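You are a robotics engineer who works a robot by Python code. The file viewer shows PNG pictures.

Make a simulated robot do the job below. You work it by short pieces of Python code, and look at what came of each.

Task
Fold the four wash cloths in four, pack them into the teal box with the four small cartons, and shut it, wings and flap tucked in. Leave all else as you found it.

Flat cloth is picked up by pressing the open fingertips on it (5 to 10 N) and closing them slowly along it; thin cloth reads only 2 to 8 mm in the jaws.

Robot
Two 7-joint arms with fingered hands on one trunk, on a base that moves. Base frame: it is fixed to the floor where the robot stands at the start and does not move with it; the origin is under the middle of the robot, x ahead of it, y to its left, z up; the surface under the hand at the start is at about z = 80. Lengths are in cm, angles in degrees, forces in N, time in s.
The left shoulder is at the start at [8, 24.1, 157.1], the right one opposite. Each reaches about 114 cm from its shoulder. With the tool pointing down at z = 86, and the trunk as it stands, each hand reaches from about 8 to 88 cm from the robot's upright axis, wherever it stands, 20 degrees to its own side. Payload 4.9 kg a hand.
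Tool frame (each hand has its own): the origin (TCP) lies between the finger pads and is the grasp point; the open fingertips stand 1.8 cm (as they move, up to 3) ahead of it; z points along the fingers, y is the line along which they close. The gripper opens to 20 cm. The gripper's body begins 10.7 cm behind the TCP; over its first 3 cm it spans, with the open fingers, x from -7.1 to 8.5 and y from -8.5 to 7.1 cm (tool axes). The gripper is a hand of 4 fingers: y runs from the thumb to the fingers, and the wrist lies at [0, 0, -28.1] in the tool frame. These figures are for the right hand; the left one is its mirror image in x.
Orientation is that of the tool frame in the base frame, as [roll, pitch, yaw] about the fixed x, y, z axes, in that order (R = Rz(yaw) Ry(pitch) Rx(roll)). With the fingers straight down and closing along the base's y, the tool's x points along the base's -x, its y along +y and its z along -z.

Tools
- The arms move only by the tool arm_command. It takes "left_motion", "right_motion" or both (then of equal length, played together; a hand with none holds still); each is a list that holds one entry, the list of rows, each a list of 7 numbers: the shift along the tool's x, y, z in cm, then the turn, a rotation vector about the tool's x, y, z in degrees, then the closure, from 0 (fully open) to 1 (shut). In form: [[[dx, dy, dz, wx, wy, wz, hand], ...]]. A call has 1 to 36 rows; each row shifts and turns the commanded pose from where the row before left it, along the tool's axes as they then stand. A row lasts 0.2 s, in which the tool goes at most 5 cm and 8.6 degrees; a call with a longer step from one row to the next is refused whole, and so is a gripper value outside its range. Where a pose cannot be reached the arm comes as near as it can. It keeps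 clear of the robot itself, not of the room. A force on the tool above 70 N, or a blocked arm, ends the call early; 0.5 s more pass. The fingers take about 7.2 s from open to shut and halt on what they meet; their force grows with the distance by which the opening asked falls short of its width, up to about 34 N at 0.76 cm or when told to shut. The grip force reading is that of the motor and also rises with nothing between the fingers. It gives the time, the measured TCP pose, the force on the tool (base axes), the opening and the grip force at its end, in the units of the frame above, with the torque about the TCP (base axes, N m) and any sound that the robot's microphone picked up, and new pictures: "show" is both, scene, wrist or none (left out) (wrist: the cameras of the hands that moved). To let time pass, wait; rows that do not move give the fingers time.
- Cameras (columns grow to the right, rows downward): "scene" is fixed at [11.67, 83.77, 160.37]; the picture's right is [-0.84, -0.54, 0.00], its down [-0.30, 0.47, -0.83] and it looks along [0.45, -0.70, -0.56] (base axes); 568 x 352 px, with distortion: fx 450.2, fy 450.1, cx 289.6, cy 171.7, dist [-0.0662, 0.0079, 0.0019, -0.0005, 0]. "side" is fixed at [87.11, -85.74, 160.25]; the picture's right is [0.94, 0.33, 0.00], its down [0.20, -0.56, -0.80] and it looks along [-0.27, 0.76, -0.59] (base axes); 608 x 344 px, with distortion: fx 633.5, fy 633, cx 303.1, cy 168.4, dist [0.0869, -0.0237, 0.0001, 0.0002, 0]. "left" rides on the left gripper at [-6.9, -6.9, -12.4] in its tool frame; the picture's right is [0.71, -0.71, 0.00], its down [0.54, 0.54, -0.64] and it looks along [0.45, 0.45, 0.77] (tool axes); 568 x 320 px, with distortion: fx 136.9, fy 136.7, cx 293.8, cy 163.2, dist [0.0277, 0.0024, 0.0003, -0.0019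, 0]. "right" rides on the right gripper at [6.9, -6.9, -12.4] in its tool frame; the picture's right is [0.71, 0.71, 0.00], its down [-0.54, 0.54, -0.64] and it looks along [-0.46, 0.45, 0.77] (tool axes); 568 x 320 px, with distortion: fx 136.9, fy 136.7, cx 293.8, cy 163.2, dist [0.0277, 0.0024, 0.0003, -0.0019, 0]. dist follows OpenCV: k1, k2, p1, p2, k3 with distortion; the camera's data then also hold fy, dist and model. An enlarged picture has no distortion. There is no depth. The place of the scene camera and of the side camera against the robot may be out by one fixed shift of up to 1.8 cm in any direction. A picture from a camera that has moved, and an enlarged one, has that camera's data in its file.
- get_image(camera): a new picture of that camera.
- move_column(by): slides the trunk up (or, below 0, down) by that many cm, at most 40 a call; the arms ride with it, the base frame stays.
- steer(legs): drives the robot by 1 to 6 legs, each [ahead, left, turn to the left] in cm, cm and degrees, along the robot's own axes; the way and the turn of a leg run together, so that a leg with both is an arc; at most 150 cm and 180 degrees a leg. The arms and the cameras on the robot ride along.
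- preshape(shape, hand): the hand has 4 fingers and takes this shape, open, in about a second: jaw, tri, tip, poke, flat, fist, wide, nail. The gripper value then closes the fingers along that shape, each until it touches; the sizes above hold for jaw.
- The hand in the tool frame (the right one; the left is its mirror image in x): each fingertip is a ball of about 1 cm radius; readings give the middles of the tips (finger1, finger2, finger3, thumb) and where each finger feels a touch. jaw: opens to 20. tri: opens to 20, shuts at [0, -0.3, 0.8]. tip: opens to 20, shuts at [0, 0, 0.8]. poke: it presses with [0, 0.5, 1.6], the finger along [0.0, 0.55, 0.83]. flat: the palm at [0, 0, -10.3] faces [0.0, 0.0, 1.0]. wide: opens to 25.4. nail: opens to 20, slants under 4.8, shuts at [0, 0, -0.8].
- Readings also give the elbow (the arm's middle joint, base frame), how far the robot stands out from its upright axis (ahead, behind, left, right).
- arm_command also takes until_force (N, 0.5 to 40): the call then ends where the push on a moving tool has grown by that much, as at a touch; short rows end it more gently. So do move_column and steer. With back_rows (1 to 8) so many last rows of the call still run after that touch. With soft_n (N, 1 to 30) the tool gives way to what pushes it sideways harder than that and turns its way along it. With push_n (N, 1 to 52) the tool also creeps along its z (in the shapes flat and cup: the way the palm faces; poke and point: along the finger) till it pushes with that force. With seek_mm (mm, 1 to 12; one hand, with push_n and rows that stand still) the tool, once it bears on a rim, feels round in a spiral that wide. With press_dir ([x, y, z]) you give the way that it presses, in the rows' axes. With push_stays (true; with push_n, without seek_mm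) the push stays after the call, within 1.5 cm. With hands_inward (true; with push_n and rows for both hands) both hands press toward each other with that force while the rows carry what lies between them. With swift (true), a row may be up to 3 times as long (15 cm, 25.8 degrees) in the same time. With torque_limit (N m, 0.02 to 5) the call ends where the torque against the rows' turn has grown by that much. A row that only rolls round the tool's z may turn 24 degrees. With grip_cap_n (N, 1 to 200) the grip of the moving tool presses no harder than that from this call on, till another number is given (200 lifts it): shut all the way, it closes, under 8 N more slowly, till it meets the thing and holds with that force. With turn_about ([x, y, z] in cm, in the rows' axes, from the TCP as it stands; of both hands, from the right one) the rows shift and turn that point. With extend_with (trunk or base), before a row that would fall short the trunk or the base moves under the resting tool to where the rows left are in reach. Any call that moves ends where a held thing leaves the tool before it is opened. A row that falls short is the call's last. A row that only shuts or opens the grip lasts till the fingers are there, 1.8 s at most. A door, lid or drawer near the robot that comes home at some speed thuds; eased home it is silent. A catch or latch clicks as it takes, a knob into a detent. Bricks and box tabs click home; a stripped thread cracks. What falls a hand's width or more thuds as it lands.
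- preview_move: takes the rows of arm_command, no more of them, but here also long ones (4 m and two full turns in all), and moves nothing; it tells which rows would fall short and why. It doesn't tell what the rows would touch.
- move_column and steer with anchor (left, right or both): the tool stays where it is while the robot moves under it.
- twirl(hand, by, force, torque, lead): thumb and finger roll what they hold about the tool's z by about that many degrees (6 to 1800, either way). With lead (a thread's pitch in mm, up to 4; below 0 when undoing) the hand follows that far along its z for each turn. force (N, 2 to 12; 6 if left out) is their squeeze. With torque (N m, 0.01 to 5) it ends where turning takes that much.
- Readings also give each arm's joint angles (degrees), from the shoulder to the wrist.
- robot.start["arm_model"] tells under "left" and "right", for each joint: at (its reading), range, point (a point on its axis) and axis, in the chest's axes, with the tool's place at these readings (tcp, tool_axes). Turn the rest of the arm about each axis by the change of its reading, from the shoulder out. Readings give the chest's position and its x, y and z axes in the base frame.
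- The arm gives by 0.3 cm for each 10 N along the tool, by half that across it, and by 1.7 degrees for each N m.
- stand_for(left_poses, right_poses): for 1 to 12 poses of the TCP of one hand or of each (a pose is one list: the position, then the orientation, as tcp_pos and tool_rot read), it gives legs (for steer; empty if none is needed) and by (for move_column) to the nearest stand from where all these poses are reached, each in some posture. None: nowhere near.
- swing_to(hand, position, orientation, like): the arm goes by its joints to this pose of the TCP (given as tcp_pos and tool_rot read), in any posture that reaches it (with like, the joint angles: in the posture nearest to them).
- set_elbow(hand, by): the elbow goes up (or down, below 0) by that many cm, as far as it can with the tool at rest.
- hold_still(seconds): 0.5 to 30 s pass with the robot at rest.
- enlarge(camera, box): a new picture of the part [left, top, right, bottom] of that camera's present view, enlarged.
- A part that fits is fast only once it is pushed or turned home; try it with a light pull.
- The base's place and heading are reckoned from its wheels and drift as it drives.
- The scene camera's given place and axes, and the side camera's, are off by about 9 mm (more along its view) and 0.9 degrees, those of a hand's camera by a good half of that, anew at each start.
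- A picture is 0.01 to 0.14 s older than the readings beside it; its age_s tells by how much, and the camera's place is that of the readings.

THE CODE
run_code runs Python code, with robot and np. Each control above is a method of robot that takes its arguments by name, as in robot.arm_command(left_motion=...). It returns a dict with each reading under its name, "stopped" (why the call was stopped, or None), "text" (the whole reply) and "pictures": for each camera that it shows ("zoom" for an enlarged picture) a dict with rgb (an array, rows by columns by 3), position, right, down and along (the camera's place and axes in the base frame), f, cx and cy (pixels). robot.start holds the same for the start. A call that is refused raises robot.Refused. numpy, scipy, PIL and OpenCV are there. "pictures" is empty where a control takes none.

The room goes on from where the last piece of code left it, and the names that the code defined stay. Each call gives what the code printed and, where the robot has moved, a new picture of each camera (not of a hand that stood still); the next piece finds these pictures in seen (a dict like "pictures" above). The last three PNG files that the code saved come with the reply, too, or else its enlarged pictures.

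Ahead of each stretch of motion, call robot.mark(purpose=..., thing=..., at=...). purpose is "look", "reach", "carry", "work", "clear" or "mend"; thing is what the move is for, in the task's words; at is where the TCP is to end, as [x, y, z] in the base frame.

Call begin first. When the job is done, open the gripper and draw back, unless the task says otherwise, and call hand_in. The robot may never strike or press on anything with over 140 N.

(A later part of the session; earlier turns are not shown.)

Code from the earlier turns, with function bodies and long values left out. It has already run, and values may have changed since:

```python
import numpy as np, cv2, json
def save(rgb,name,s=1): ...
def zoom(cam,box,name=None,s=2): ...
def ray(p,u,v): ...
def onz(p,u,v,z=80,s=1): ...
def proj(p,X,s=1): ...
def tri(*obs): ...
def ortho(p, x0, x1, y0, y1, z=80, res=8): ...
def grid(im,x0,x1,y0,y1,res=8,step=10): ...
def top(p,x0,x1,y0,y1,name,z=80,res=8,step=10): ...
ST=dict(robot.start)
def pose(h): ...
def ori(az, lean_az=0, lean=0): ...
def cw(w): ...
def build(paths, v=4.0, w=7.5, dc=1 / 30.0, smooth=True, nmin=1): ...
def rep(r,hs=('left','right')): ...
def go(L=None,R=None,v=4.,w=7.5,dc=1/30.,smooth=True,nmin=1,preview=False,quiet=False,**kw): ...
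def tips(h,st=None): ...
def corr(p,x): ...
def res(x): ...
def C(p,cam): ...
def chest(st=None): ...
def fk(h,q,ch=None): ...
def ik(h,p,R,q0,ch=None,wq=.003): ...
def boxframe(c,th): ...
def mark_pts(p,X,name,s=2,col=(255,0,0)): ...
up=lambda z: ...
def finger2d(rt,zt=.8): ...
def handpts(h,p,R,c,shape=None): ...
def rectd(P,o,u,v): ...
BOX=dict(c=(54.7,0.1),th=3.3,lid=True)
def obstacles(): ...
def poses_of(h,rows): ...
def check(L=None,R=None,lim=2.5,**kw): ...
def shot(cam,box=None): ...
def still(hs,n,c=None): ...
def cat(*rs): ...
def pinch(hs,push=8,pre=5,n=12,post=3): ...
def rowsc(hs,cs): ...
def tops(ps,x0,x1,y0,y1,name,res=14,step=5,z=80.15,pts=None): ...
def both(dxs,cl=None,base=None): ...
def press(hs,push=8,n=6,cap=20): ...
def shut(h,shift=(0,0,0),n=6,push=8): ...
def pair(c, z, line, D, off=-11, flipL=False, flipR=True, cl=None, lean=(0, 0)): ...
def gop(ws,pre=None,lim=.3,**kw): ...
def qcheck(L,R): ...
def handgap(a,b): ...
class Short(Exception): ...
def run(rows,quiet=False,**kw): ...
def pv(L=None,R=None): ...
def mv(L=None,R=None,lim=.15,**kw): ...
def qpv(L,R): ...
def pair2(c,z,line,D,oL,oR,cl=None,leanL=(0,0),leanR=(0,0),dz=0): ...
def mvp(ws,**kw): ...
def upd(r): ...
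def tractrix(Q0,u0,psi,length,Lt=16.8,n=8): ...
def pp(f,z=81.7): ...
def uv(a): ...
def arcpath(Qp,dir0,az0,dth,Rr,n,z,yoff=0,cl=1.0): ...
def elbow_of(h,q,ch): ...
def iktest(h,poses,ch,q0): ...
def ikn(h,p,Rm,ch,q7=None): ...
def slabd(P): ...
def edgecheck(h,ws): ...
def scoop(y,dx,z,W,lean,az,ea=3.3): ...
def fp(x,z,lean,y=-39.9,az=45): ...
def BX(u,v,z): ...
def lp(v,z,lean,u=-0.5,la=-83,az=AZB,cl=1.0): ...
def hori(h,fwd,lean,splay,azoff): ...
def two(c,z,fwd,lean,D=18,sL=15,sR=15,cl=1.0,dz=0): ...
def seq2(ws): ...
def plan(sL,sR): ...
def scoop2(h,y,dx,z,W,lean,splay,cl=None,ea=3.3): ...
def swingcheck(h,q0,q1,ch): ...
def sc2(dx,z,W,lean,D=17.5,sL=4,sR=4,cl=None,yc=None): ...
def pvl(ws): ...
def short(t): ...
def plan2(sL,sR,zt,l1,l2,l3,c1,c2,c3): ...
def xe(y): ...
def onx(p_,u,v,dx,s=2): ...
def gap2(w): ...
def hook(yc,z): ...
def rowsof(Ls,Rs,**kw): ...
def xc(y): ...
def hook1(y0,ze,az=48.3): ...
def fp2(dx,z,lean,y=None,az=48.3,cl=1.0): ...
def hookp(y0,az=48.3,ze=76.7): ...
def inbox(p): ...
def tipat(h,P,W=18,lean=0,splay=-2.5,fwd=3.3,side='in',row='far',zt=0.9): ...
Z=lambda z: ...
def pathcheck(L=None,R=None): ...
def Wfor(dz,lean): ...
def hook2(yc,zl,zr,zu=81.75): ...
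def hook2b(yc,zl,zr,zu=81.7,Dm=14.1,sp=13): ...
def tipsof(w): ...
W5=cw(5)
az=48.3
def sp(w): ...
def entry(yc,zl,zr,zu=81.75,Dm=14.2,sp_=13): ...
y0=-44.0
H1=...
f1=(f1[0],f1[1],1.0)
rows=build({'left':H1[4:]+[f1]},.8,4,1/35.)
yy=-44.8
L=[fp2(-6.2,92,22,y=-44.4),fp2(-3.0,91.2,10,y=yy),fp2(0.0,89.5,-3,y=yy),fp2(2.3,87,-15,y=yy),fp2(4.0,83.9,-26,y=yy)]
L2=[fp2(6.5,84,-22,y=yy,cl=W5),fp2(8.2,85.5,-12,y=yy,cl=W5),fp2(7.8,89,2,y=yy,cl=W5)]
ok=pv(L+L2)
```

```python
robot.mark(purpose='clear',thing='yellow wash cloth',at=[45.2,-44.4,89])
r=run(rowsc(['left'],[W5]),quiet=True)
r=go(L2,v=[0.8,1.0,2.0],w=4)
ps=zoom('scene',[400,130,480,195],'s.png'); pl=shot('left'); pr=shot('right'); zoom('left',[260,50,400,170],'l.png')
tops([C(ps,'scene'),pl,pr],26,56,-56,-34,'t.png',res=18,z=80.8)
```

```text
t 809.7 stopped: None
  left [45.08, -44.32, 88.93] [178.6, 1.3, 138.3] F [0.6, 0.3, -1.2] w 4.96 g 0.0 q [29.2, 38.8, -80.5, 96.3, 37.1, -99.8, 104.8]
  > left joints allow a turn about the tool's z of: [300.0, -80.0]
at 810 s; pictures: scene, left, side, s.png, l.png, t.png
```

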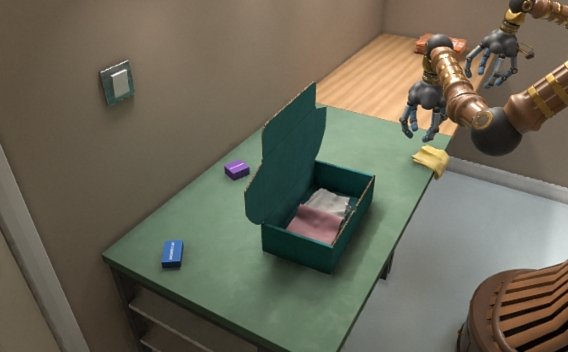

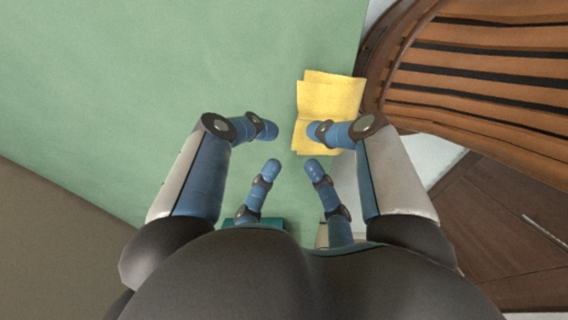

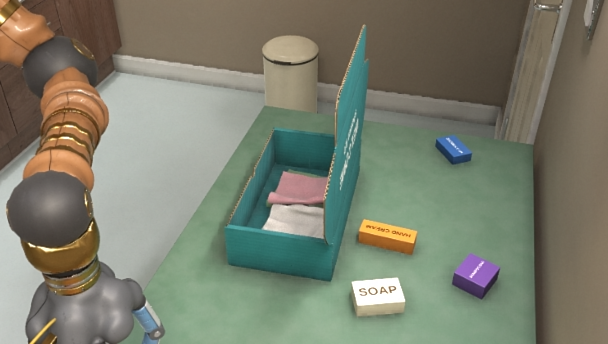

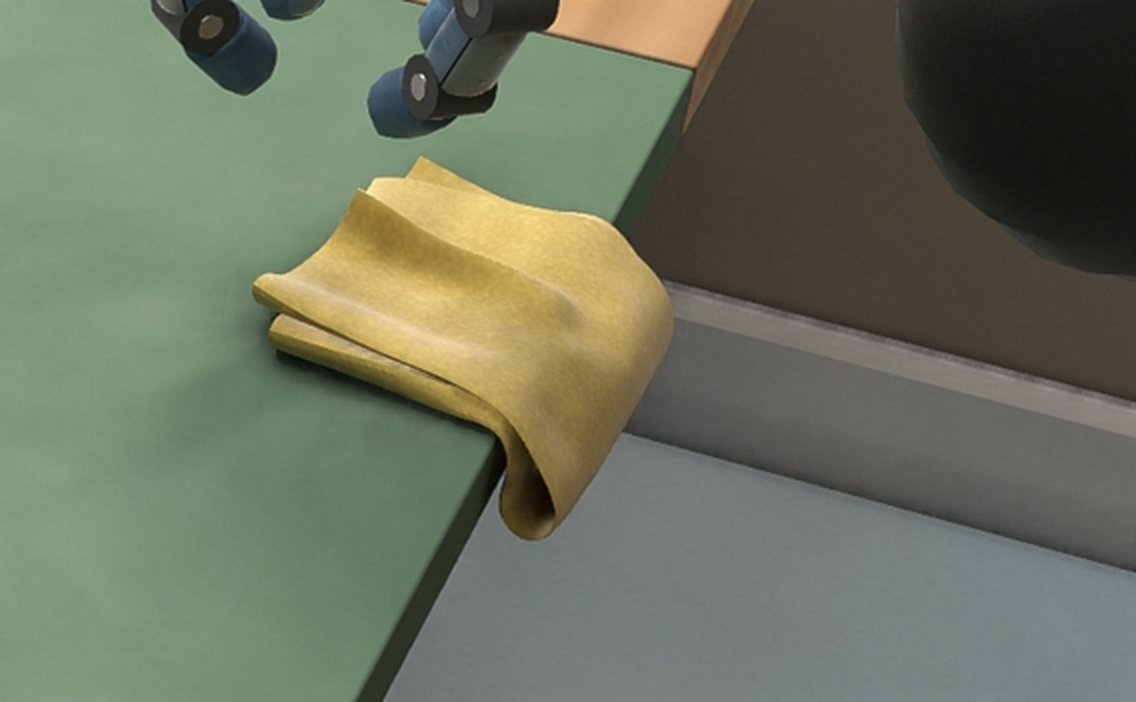

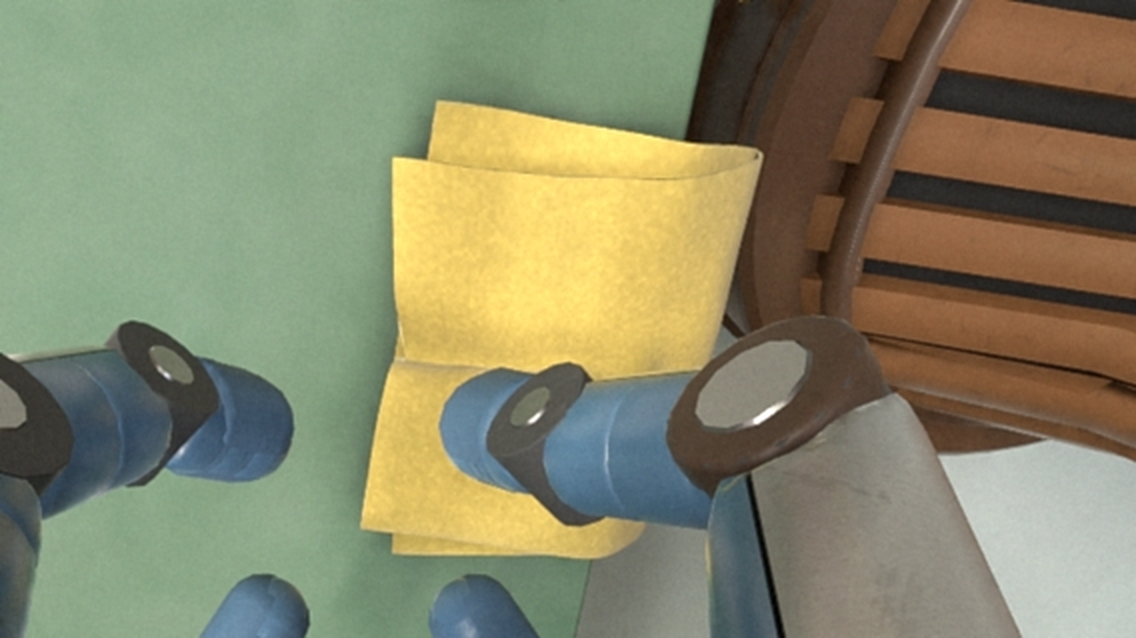

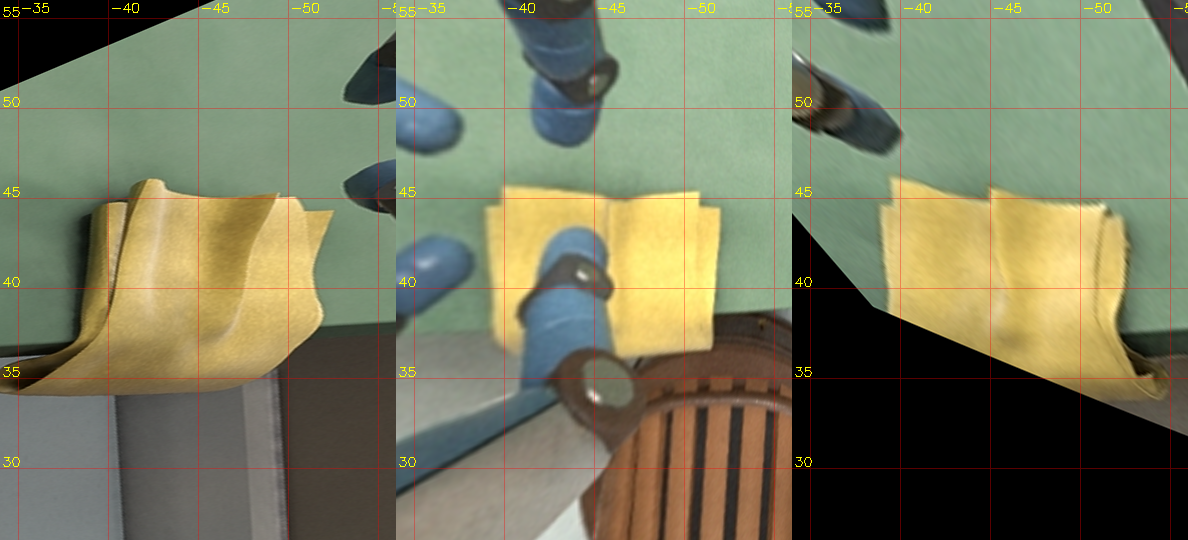

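```python
ps=zoom('scene',[295,180,365,230],'s.png'); pd=zoom('side',[240,160,350,240],'d.png')
```

```text
at 810 s; pictures: s.png, d.png
```

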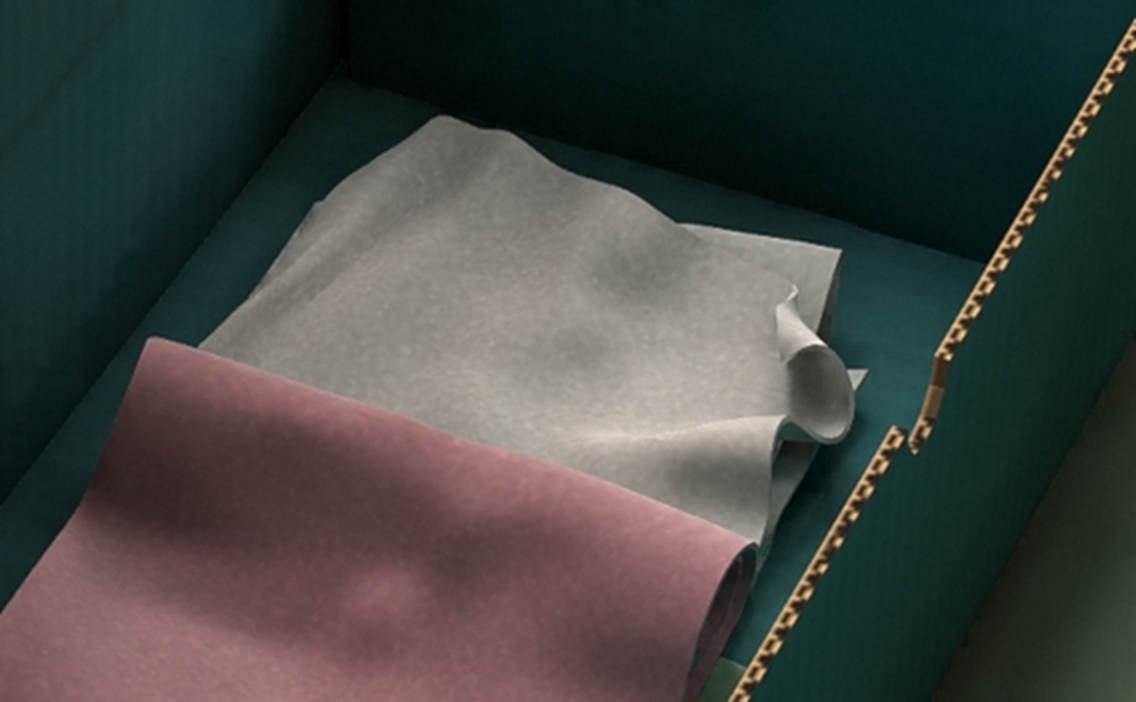

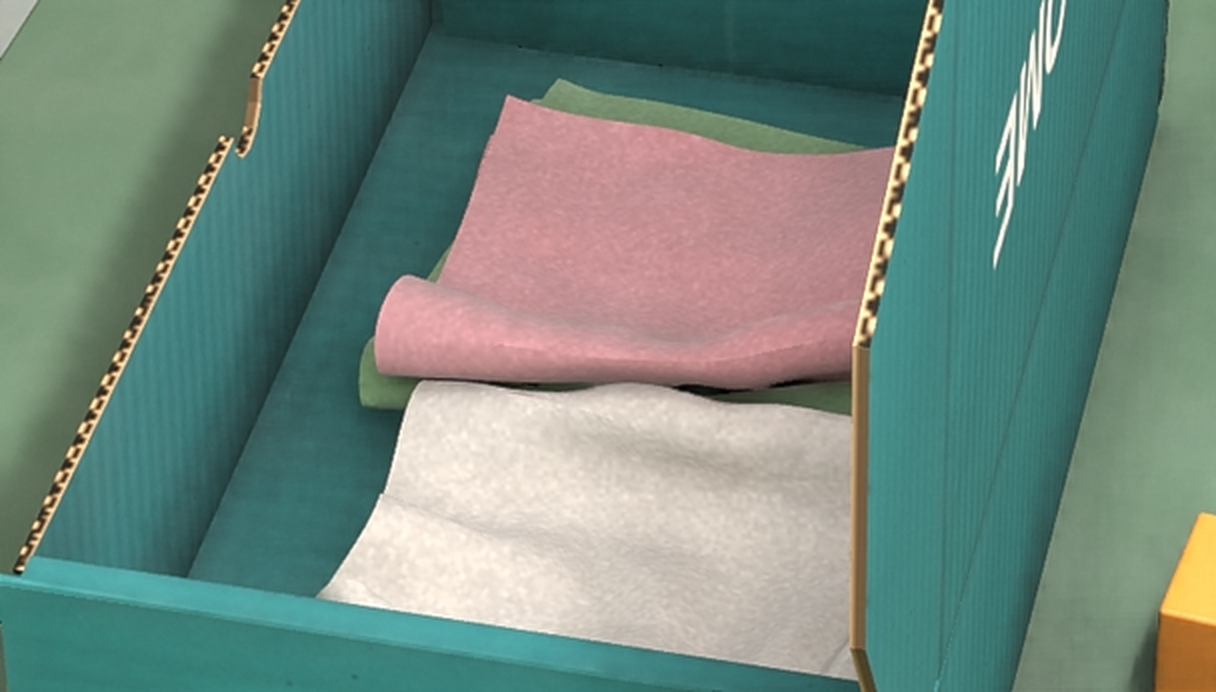

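```python
pc_=C(ps,'scene')
for nm,u,v,zs in (('A top corner',795,288,(81.5,82.5,83.5)),('roll bottom',830,442,(81,81.5,82)),('B',840,250,(80.5,81,81.5)),('C',867,371,(80.3,80.8)),('back outer',440,117,(81,81.5,82)),('back',320,203,(80.5,81)),('fold front',765,560,(80.5,81.5))):
    print(nm,[inbox(onz(pc_,u,v,z,2)).tolist() for z in zs])
for nm,u,v in(('corner floor far-back',340,62),('floor front',985,265)): print(nm,inbox(onz(pc_,u,v,80.1,2)))
```

```text
A top corner [[-2.7, -11.3], [-3.1, -10.1], [-3.5, -8.8]]
roll bottom [[-4.9, -7.6], [-5.0, -7.0], [-5.2, -6.4]]
B [[-2.7, -14.1], [-2.9, -13.5], [-3.1, -12.9]]
C [[-4.5, -10.9], [-4.7, -10.2]]
back outer [[6.2, -14.1], [6.0, -13.5], [5.7, -12.8]]
back [[7.6, -10.9], [7.3, -10.2]]
fold front [[-4.8, -4.2], [-5.1, -3.1]]
corner floor far-back [  9.4 -16.1]
floor front [ -5.4 -15.5]
at 810 s; pictures: none, as the robot has not moved
```

```python
y0=-45.2
pre=scoop(y0,-6.0,74.6,10.4,78,48.3)
L=[(np.array([38,y0,91.]),ori(48.3,3.3,24),cw(7)),(np.array([30.3,y0,86.]),ori(48.3,3.3,54),cw(9)),(np.array([29.5,y0,81.]),ori(48.3,3.3,72),cw(10)),pre]
ok=pv(L+hookp(y0)); print(ok)
if ok:
    robot.mark(purpose='reach',thing='folded yellow wash cloth',at=[round(float(a),1) for a in pre[0]])
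    r=go(L,v=[3,3,3,2],w=6)
    pl=zoom('left',[150,60,440,240],'l.png')
```

```text
True
t 813.2 stopped: None
  left [31.4, -45.54, 79.05] [106.7, 43.5, 105.2] F [4.5, 1.8, 1.0] w 10.23 g 0.1 q [41.1, 28.4, -144.0, 87.4, -56.3, -95.1, 161.8]
  > left joints allow a turn about the tool's z of: [360.0, -10.0]
at 813 s; pictures: scene, left, side, l.png
```

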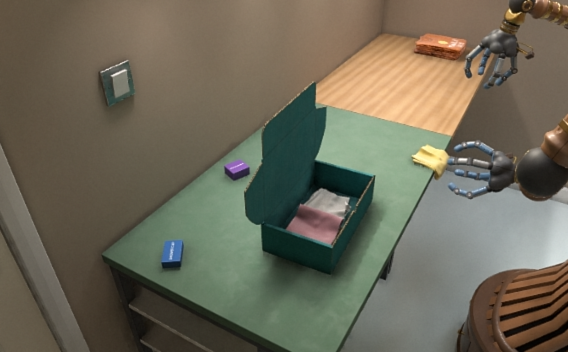

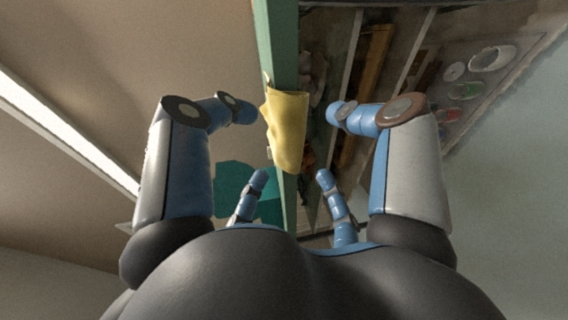

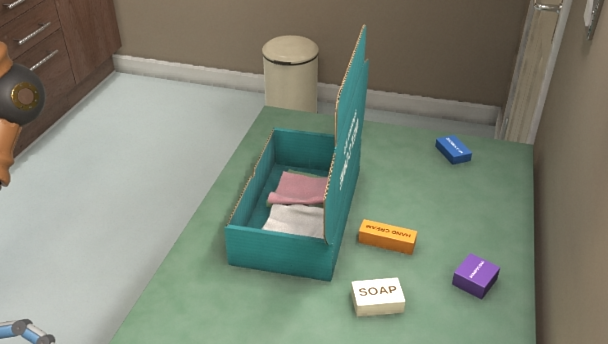

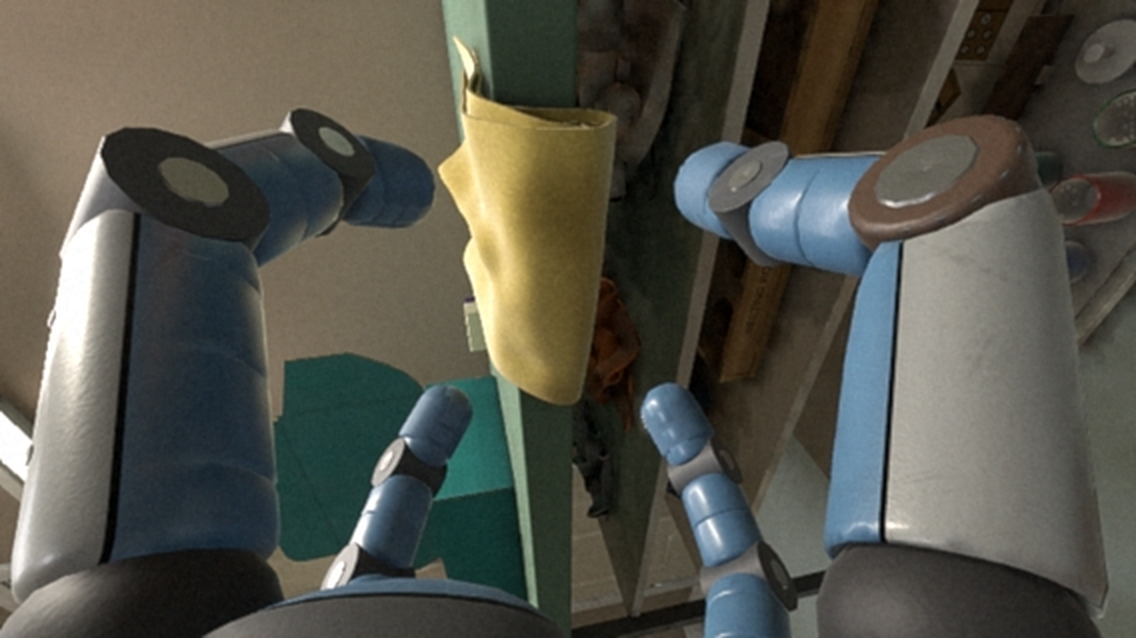

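```python
y0=-45.0
HP=[scoop(y0,-3,74.4,10.9,80,az),scoop(y0,0.8,74.5,10.9,80,az),scoop(y0,0.8,75.65,9.8,80,az),scoop(y0,-0.5,75.8,9.4,80,az),scoop(y0,-1.4,76.6,8.7,80,az),scoop(y0,-1.4,78.2,7.6,78,az),scoop(y0,-1.3,80,5.9,75,az),scoop(y0,-1.1,81.2,4.2,70,az)]
r=go(HP[:3],v=[1.5,1.2,0.6],w=4,quiet=True)
pl=zoom('left',[150,60,440,240],'l0.png')
f1=scoop(y0,-0.9,81.9,1.8,68,az); f1=(f1[0],f1[1],1.0)
rows=build({'left':HP[3:]+[f1]},.8,4,1/35.)
rows['left']+=[[0,0,0,0,0,0,1.0]]*8
r=run(rows,grip_cap_n=14)
pl=zoom('left',[200,70,410,220],'l.png'); ps=zoom('scene',[400,125,480,190],'s.png')
```

```text
t 820.9 stopped: None
  left [36.12, -45.07, 83.46] [119.1, 41.3, 113.4] F [4.4, 1.3, -1.1] w 2.24 g 14.2 q [44.9, 34.5, -139.1, 101.0, -45.3, -90.0, 151.7]
  > left joints allow a turn about the tool's z of: [360.0, -30.0]
at 821 s; pictures: scene, left, side, l0.png, l.png, s.png
```

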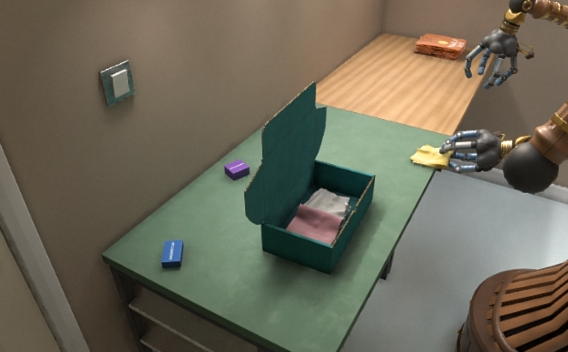

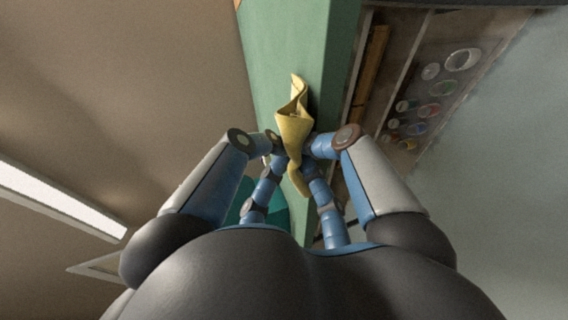

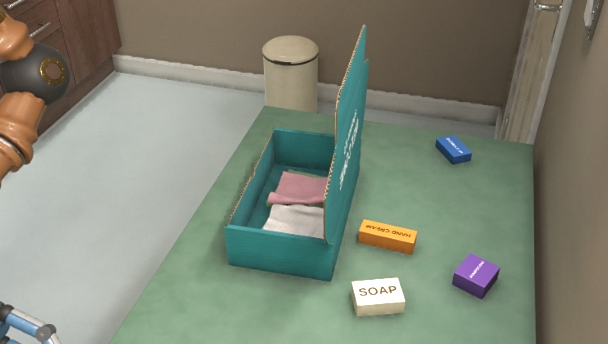

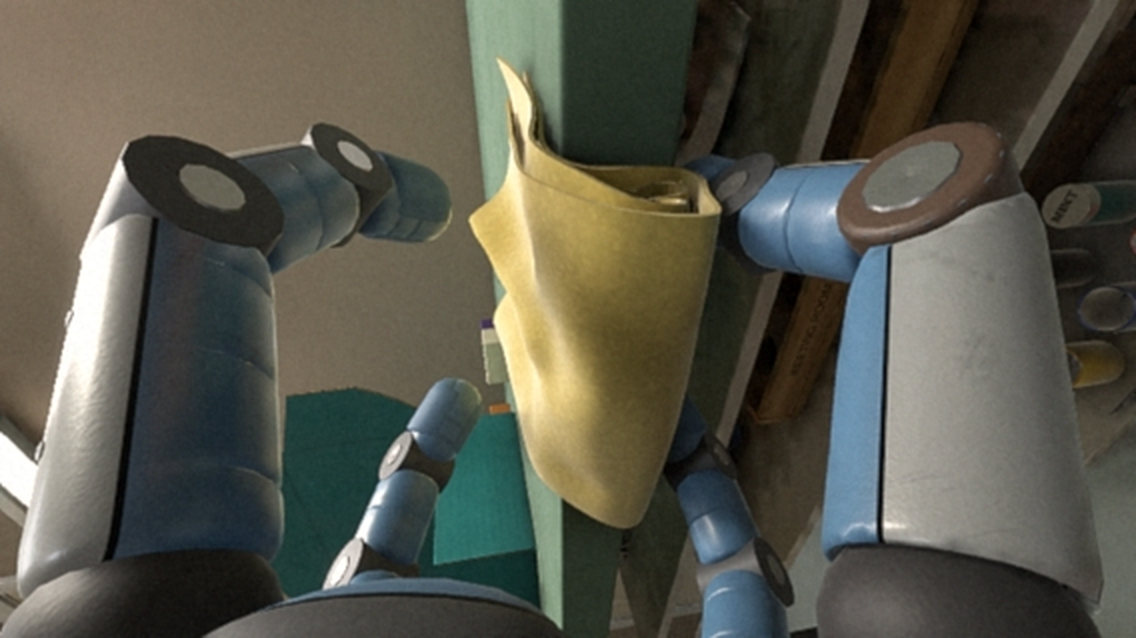

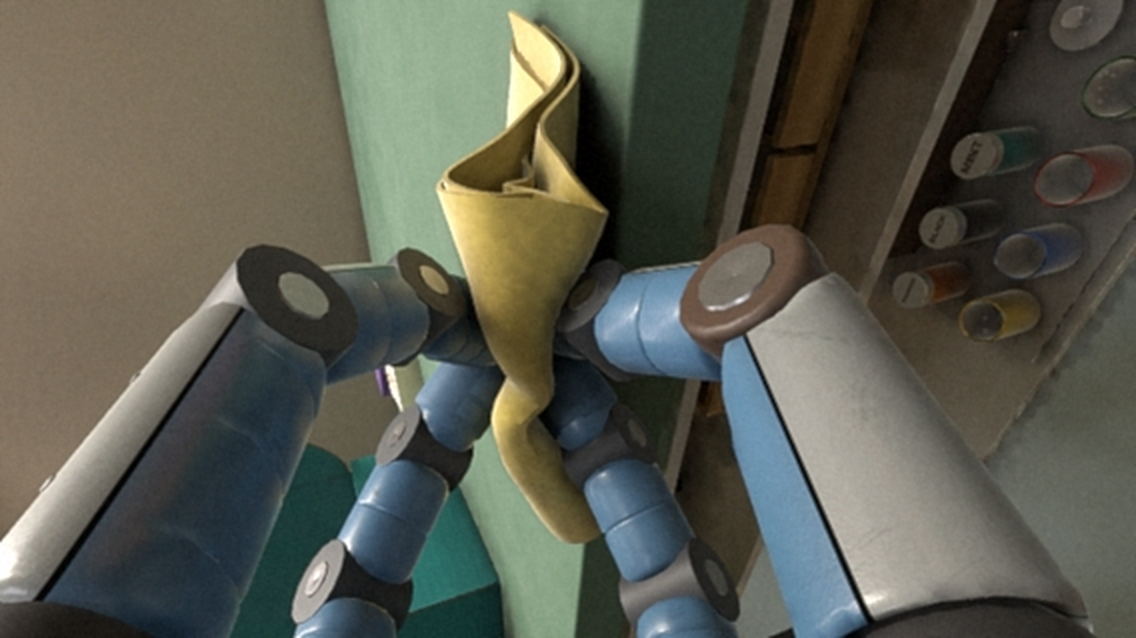

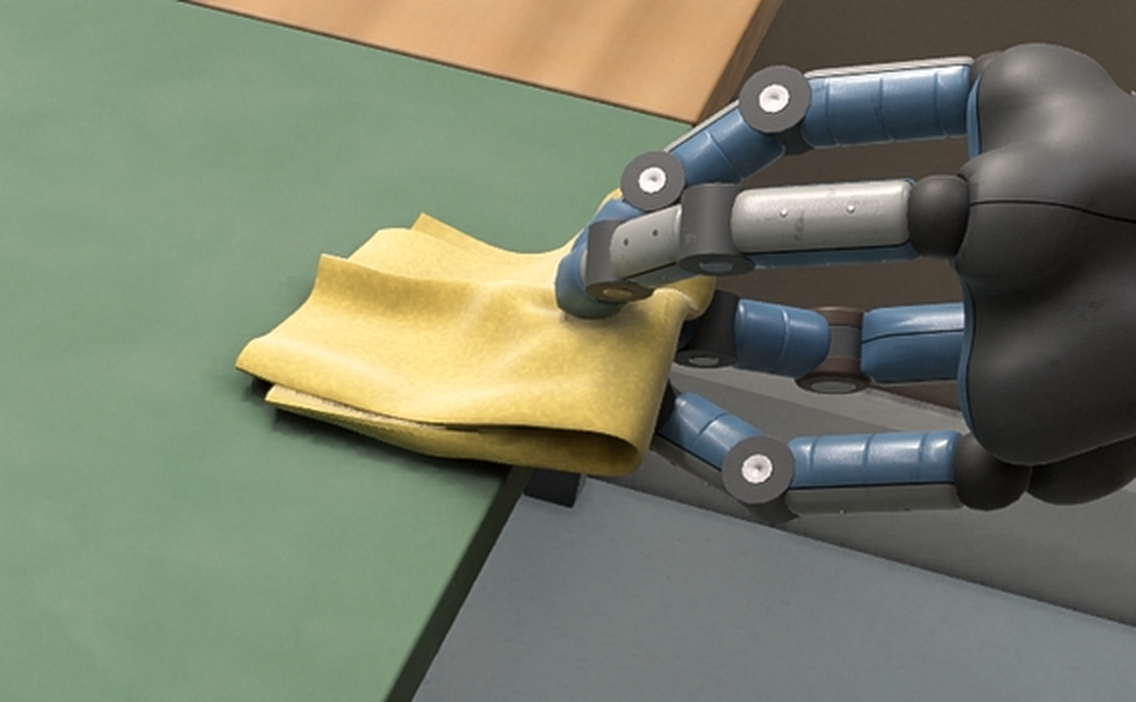

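```python
pd1=zoom('side',[340,205,510,325],'d1.png'); pd2=zoom('side',[420,125,490,170],'d2.png'); ps1=zoom('scene',[150,150,290,280],'s1.png')
print(ST['stands out'],ST['robot x, y, heading'])
```

```text
[59.0, 30.0, 45.0, 67.0] [-15.35, -46.09, 0.5]
at 821 s; pictures: d1.png, d2.png, s1.png
```

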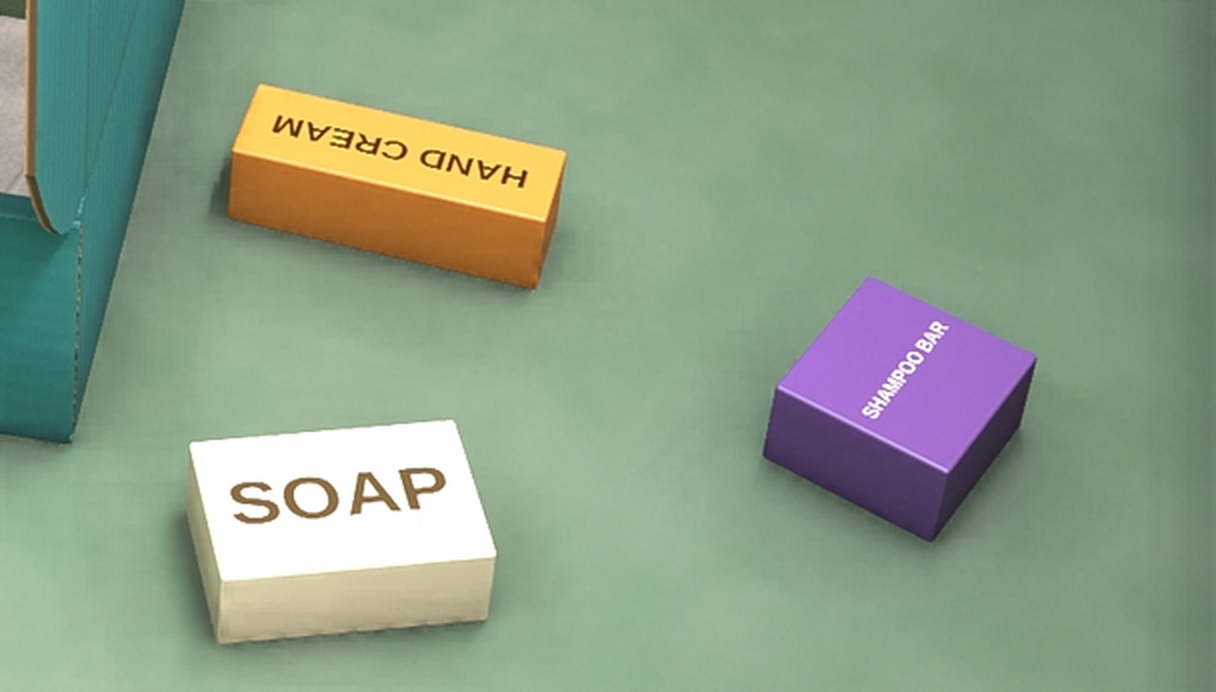

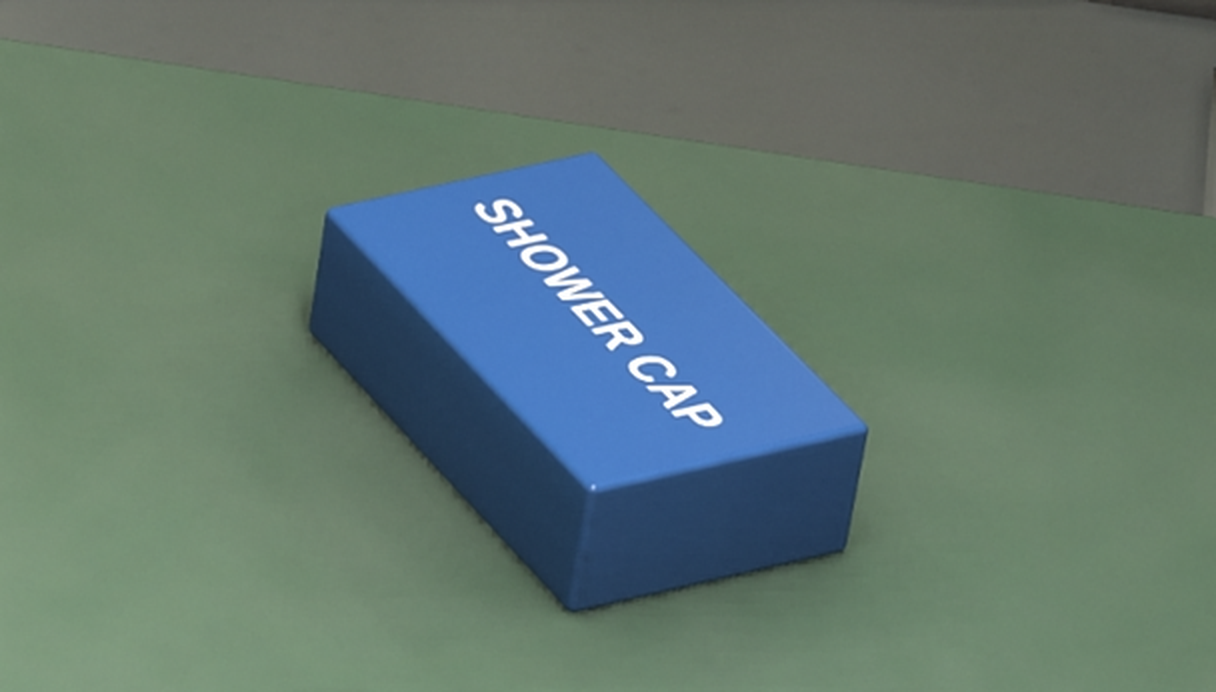

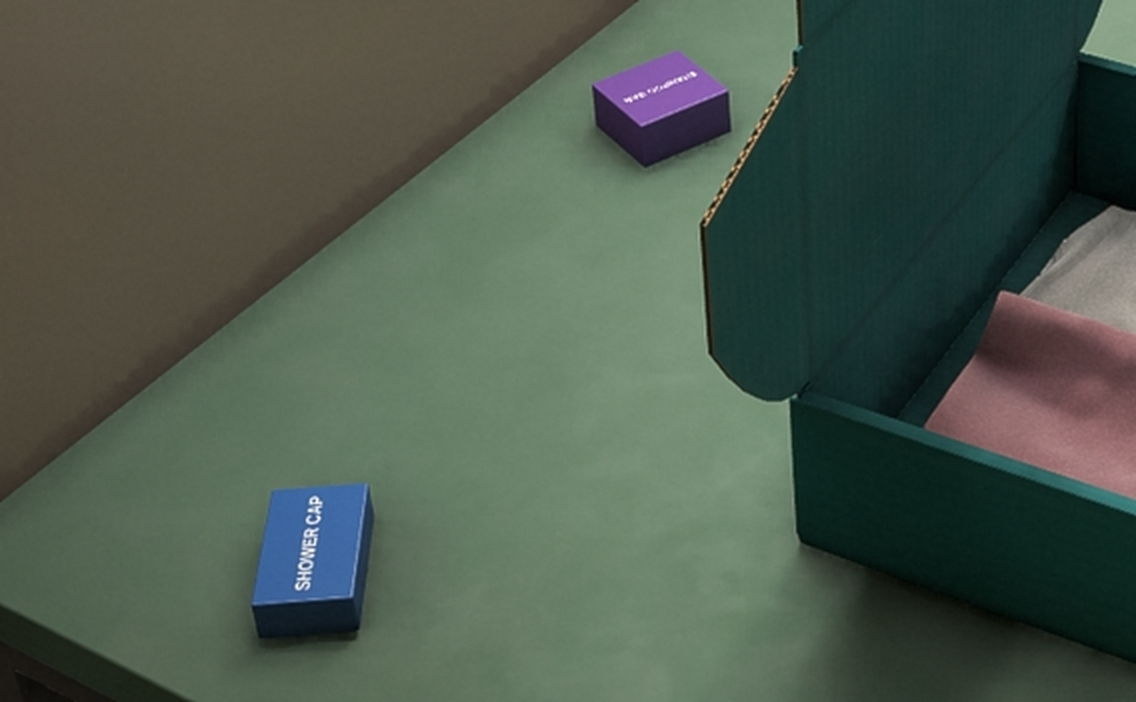

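```python
from scipy.optimize import least_squares
def fitcart(p,tops_,bots,z0=79.8):
    # tops_: 4 top corners in order; bots: {index: pixel}
    P=np.array([onz(p,u,v,z0+3,2) for u,v in tops_]); c=P.mean(0); d=P[1]-P[0]; e=P[3]-P[0]
    sg=np.sign(d[0]*e[1]-d[1]*e[0])
    def corners(x):
        a=uv(x[2]); b=uv(x[2]+90)*sg
        return [np.array([*(x[:2]+i*a*x[3]/2+j*b*x[4]/2),z0+x[5]]) for i,j in((-1,-1),(1,-1),(1,1),(-1,1))]
    def res(x):
        Cn=corners(x); r=[proj(p,Cn[i],2)[0]-tops_[i] for i in range(4) if tops_[i] is not None]
        r+=[proj(p,[*Cn[i][:2],z0],2)[0]-b for i,b in bots.items()]
        return np.concatenate(r)
    s=least_squares(res,[c[0],c[1],np.degrees(np.arctan2(d[1],d[0])),np.linalg.norm(d),np.linalg.norm(e),3]); return np.round(s.x,2),round(float(np.abs(s.fun).max()),1)
d1=C(pd1,'side'); d2=C(pd2,'side'); s1=C(ps1,'scene')
CT={}
CT['soap']=fitcart(d1,[(222,581),(496,556),(454,421),(190,442)],{0:(218,642),1:(488,618)})
CT['cream']=fitcart(d1,[(232,152),(545,219),(567,152),(262,84)],{0:(229,217),1:(536,289)})
CT['shampoo']=fitcart(d1,[(777,387),(948,472),(1037,357),(872,277)],{0:(764,456),1:(932,542),2:(1021,425)})
CT['cap']=fitcart(d2,[(328,214),(593,489),(868,429),(595,151)],{0:(310,331),1:(572,611),2:(844,549)})
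for k in CT: print(k,CT[k],inbox(CT[k][0]))
print(fitcart(s1,[(593,85),(642,125),(729,90),(680,51)],{0:(597,126),1:(645,166),2:(731,131)}))
print(fitcart(s1,[(252,606),(355,598),(369,484),(272,490)],{0:(259,638),1:(358,630)}))
print('box back right bottom (side)',inbox(onz(d1,72,441,79.8,2)),' back left bottom (scene)',inbox(onz(s1,800,543,79.8,2)))
```

```text
soap (array([ 74.05, -13.03,  25.95,   7.75,   5.21,   2.54]), 1.1) [ 17.7 -18.5]
cream (array([72.32,  1.61,  0.61,  9.88,  3.39,  2.84]), 2.2) [17.8 -3.8]
shampoo (array([ 88.59,  -2.84, -19.28,   5.38,   5.95,   2.85]), 1.1) [ 33.4 -10.2]
cap (array([ 79.27,  34.58, -50.74,   7.4 ,   4.42,   2.09]), 4.8) [28.7 28.1]
(array([ 88.76,  -3.8 , 161.02,   5.25,   5.93,   2.88]), 0.7)
(array([  79.42,   33.43, -140.8 ,    4.46,    7.46,    2.01]), 1.7)
box back right bottom (side) [  9.6 -15.6]  back left bottom (scene) [ 9.7 15.3]
at 821 s; pictures: none, as the robot has not moved
```

```python
CART={'soap':dict(c=np.array([74.05,-13.2]),az=26.,L=7.75,W=5.2,H=2.55),'cream':dict(c=np.array([72.3,1.4]),az=.6,L=9.9,W=3.4,H=2.85),
      'shampoo':dict(c=np.array([88.65,-3.2]),az=-19.,L=5.35,W=5.95,H=2.87),'cap':dict(c=np.array([79.3,34.0]),az=-50.8,L=7.45,W=4.45,H=2.05)}
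# lid outline from the pictures
pS=C(zoom('scene',[225,70,345,240],'s.png'),'scene'); pD=C(zoom('side',[300,10,400,260],'d.png'),'side')
print([np.round(finger2d(r_),1).tolist() for r_ in (1.5,3.8,5,6.5,10)])
```

```text
[[[5.7, -11.0], [8.0, -5.3], [3.7, -1.0], [1.5, 0.8]], [[5.7, -11.0], [8.7, -5.3], [5.7, -1.3], [3.8, 0.8]], [[5.7, -11.0], [8.9, -5.3], [6.8, -1.4], [5.0, 0.8]], [[5.7, -11.0], [9.1, -5.3], [7.9, -1.6], [6.5, 0.8]], [[5.7, -11.0], [9.5, -5.3], [10.1, -2.1], [10.0, 0.8]]]
at 821 s; pictures: s.png, d.png
```

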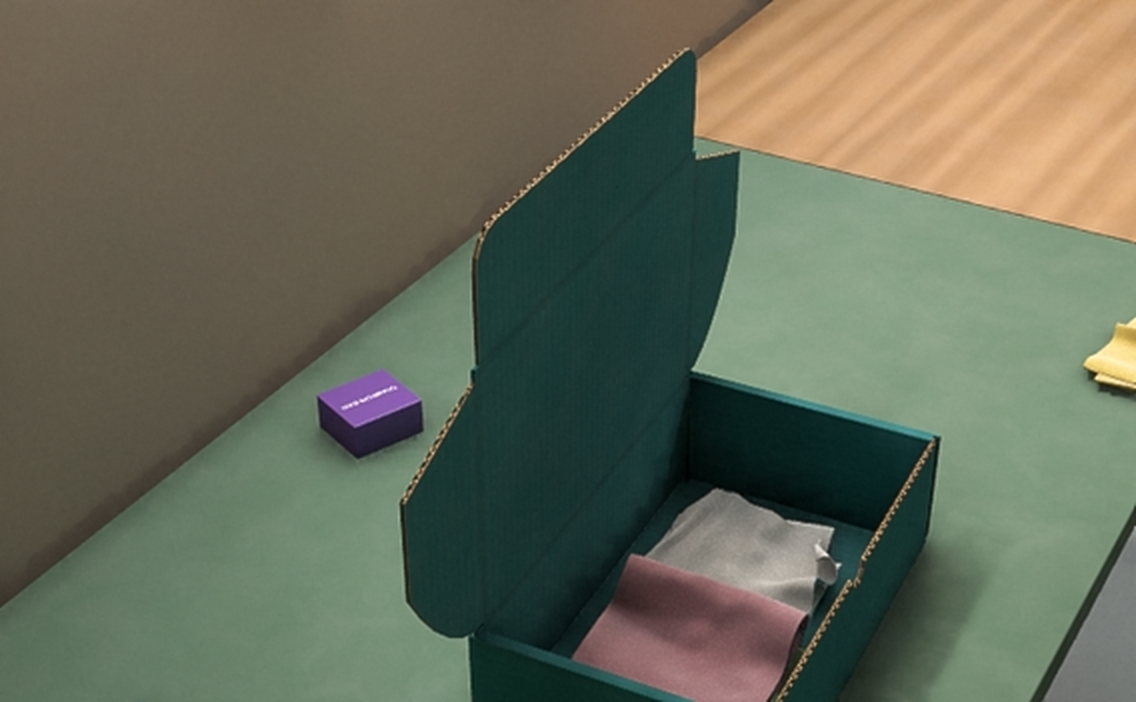

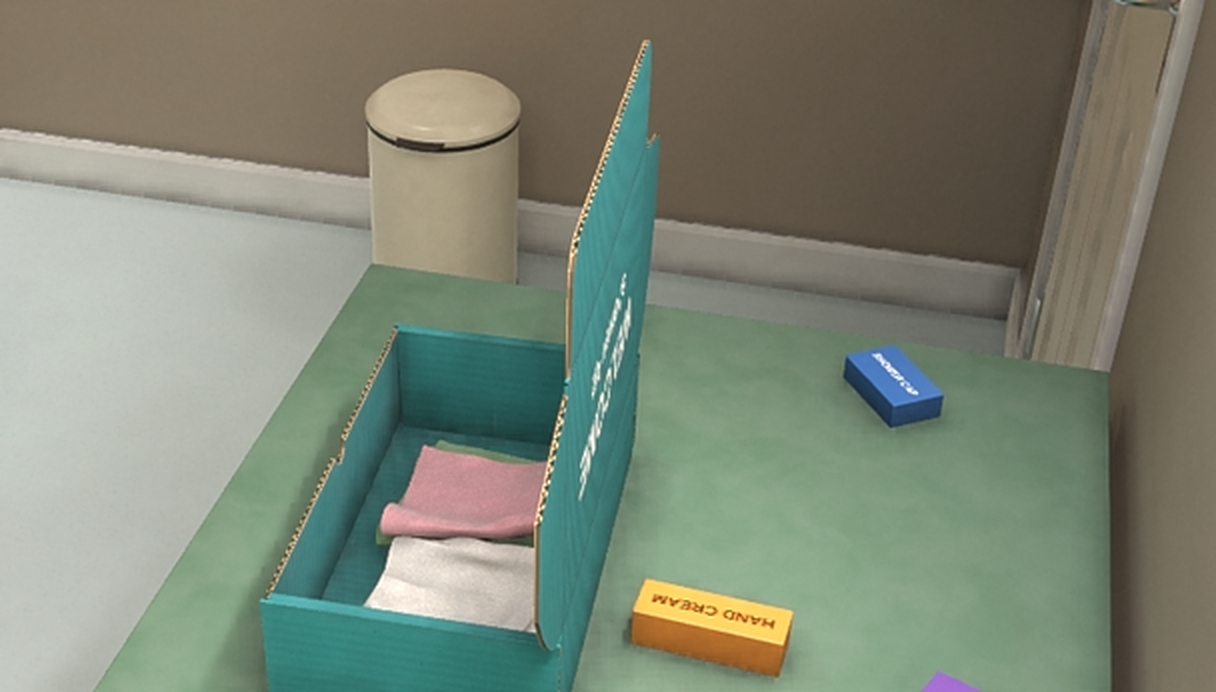

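```python
def bx3(X): return np.r_[inbox(X),round(float(X[2]),1)]
for nm,a,b in (('lid L top corner',(473,370),None),('L wing top outer',(403,502),(657,135)),('R wing top outer',(739,152),(537,522)),('R lid top',(695,153),(567,380)),('flap top L',(484,228),(647,41)),('flap top R',(688,49),(572,248)),('front R rim',(938,438),(263,599)),('back L rim',(471,636),None)):
    if b: X,e=tri((pS,*a,2),(pD,*b,2)); print(nm,bx3(X),np.round(e,2))
def onu(p,u,v,uu,s=2):
    o,d=ray(p,(u+.5)/s-.5,(v+.5)/s-.5); n=np.array([*uv(BOX['th']),0]); t=(uu-(o-np.array([*BOX['c'],0]))@n)/(d@n); return o+t*d
for nm,a in (('lidL',(473,370)),('wingroot',(470,385)),('w1',(403,502)),('w2',(408,598)),('w3',(425,625)),('w4',(445,636)),('w5',(468,634)),('rim',(471,636)),('crease bot',(485,620)),('crease top',(478,385)),('flapL',(477,250)),('flaptop',(500,210)),('R w1',(739,152)),('R w2',(735,232)),('R rim',(693,372)),('R lid',(695,153))):
    print(nm,bx3(onu(pS,*a,9.5)))
```

```text
L wing top outer [  9.2  22.2 103.4] [0.03 0.03]
R wing top outer [  9.1 -22.7 103.4] [0.02 0.02]
R lid top [  9.1 -14.7 106.8] [0. 0.]
flap top L [  9.2  12.6 114.6] [0.14 0.14]
flap top R [  9.1 -13.6 114.4] [0.23 0.23]
front R rim [ -8.8 -16.   89. ] [0.06 0.06]
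lidL [  9.5  14.1 106.7]
wingroot [  9.5  14.5 106. ]
w1 [  9.5  21.8 103.1]
w2 [ 9.5 22.  96.8]
w3 [ 9.5 20.5 93.7]
w4 [ 9.5 18.5 91.4]
w5 [ 9.5 16.  89.5]
rim [ 9.5 15.6 89.1]
crease bot [ 9.5 13.9 89.1]
crease top [  9.5  13.7 105.5]
flapL [  9.5  13.2 113.6]
flaptop [  9.5  10.6 114.7]
R w1 [  9.5 -23.7 102.8]
R w2 [  9.5 -23.8  96.5]
R rim [  9.5 -16.8  88.6]
R lid [  9.5 -15.7 106.3]
at 821 s; pictures: none, as the robot has not moved
```

```python
from matplotlib.path import Path as _P
```

```text
Traceback (most recent call last):
  File "code238", line 1, in <module>
    from matplotlib.path import Path as _P
ModuleNotFoundError: No module named 'matplotlib'
at 821 s; pictures: none, as the robot has not moved
```

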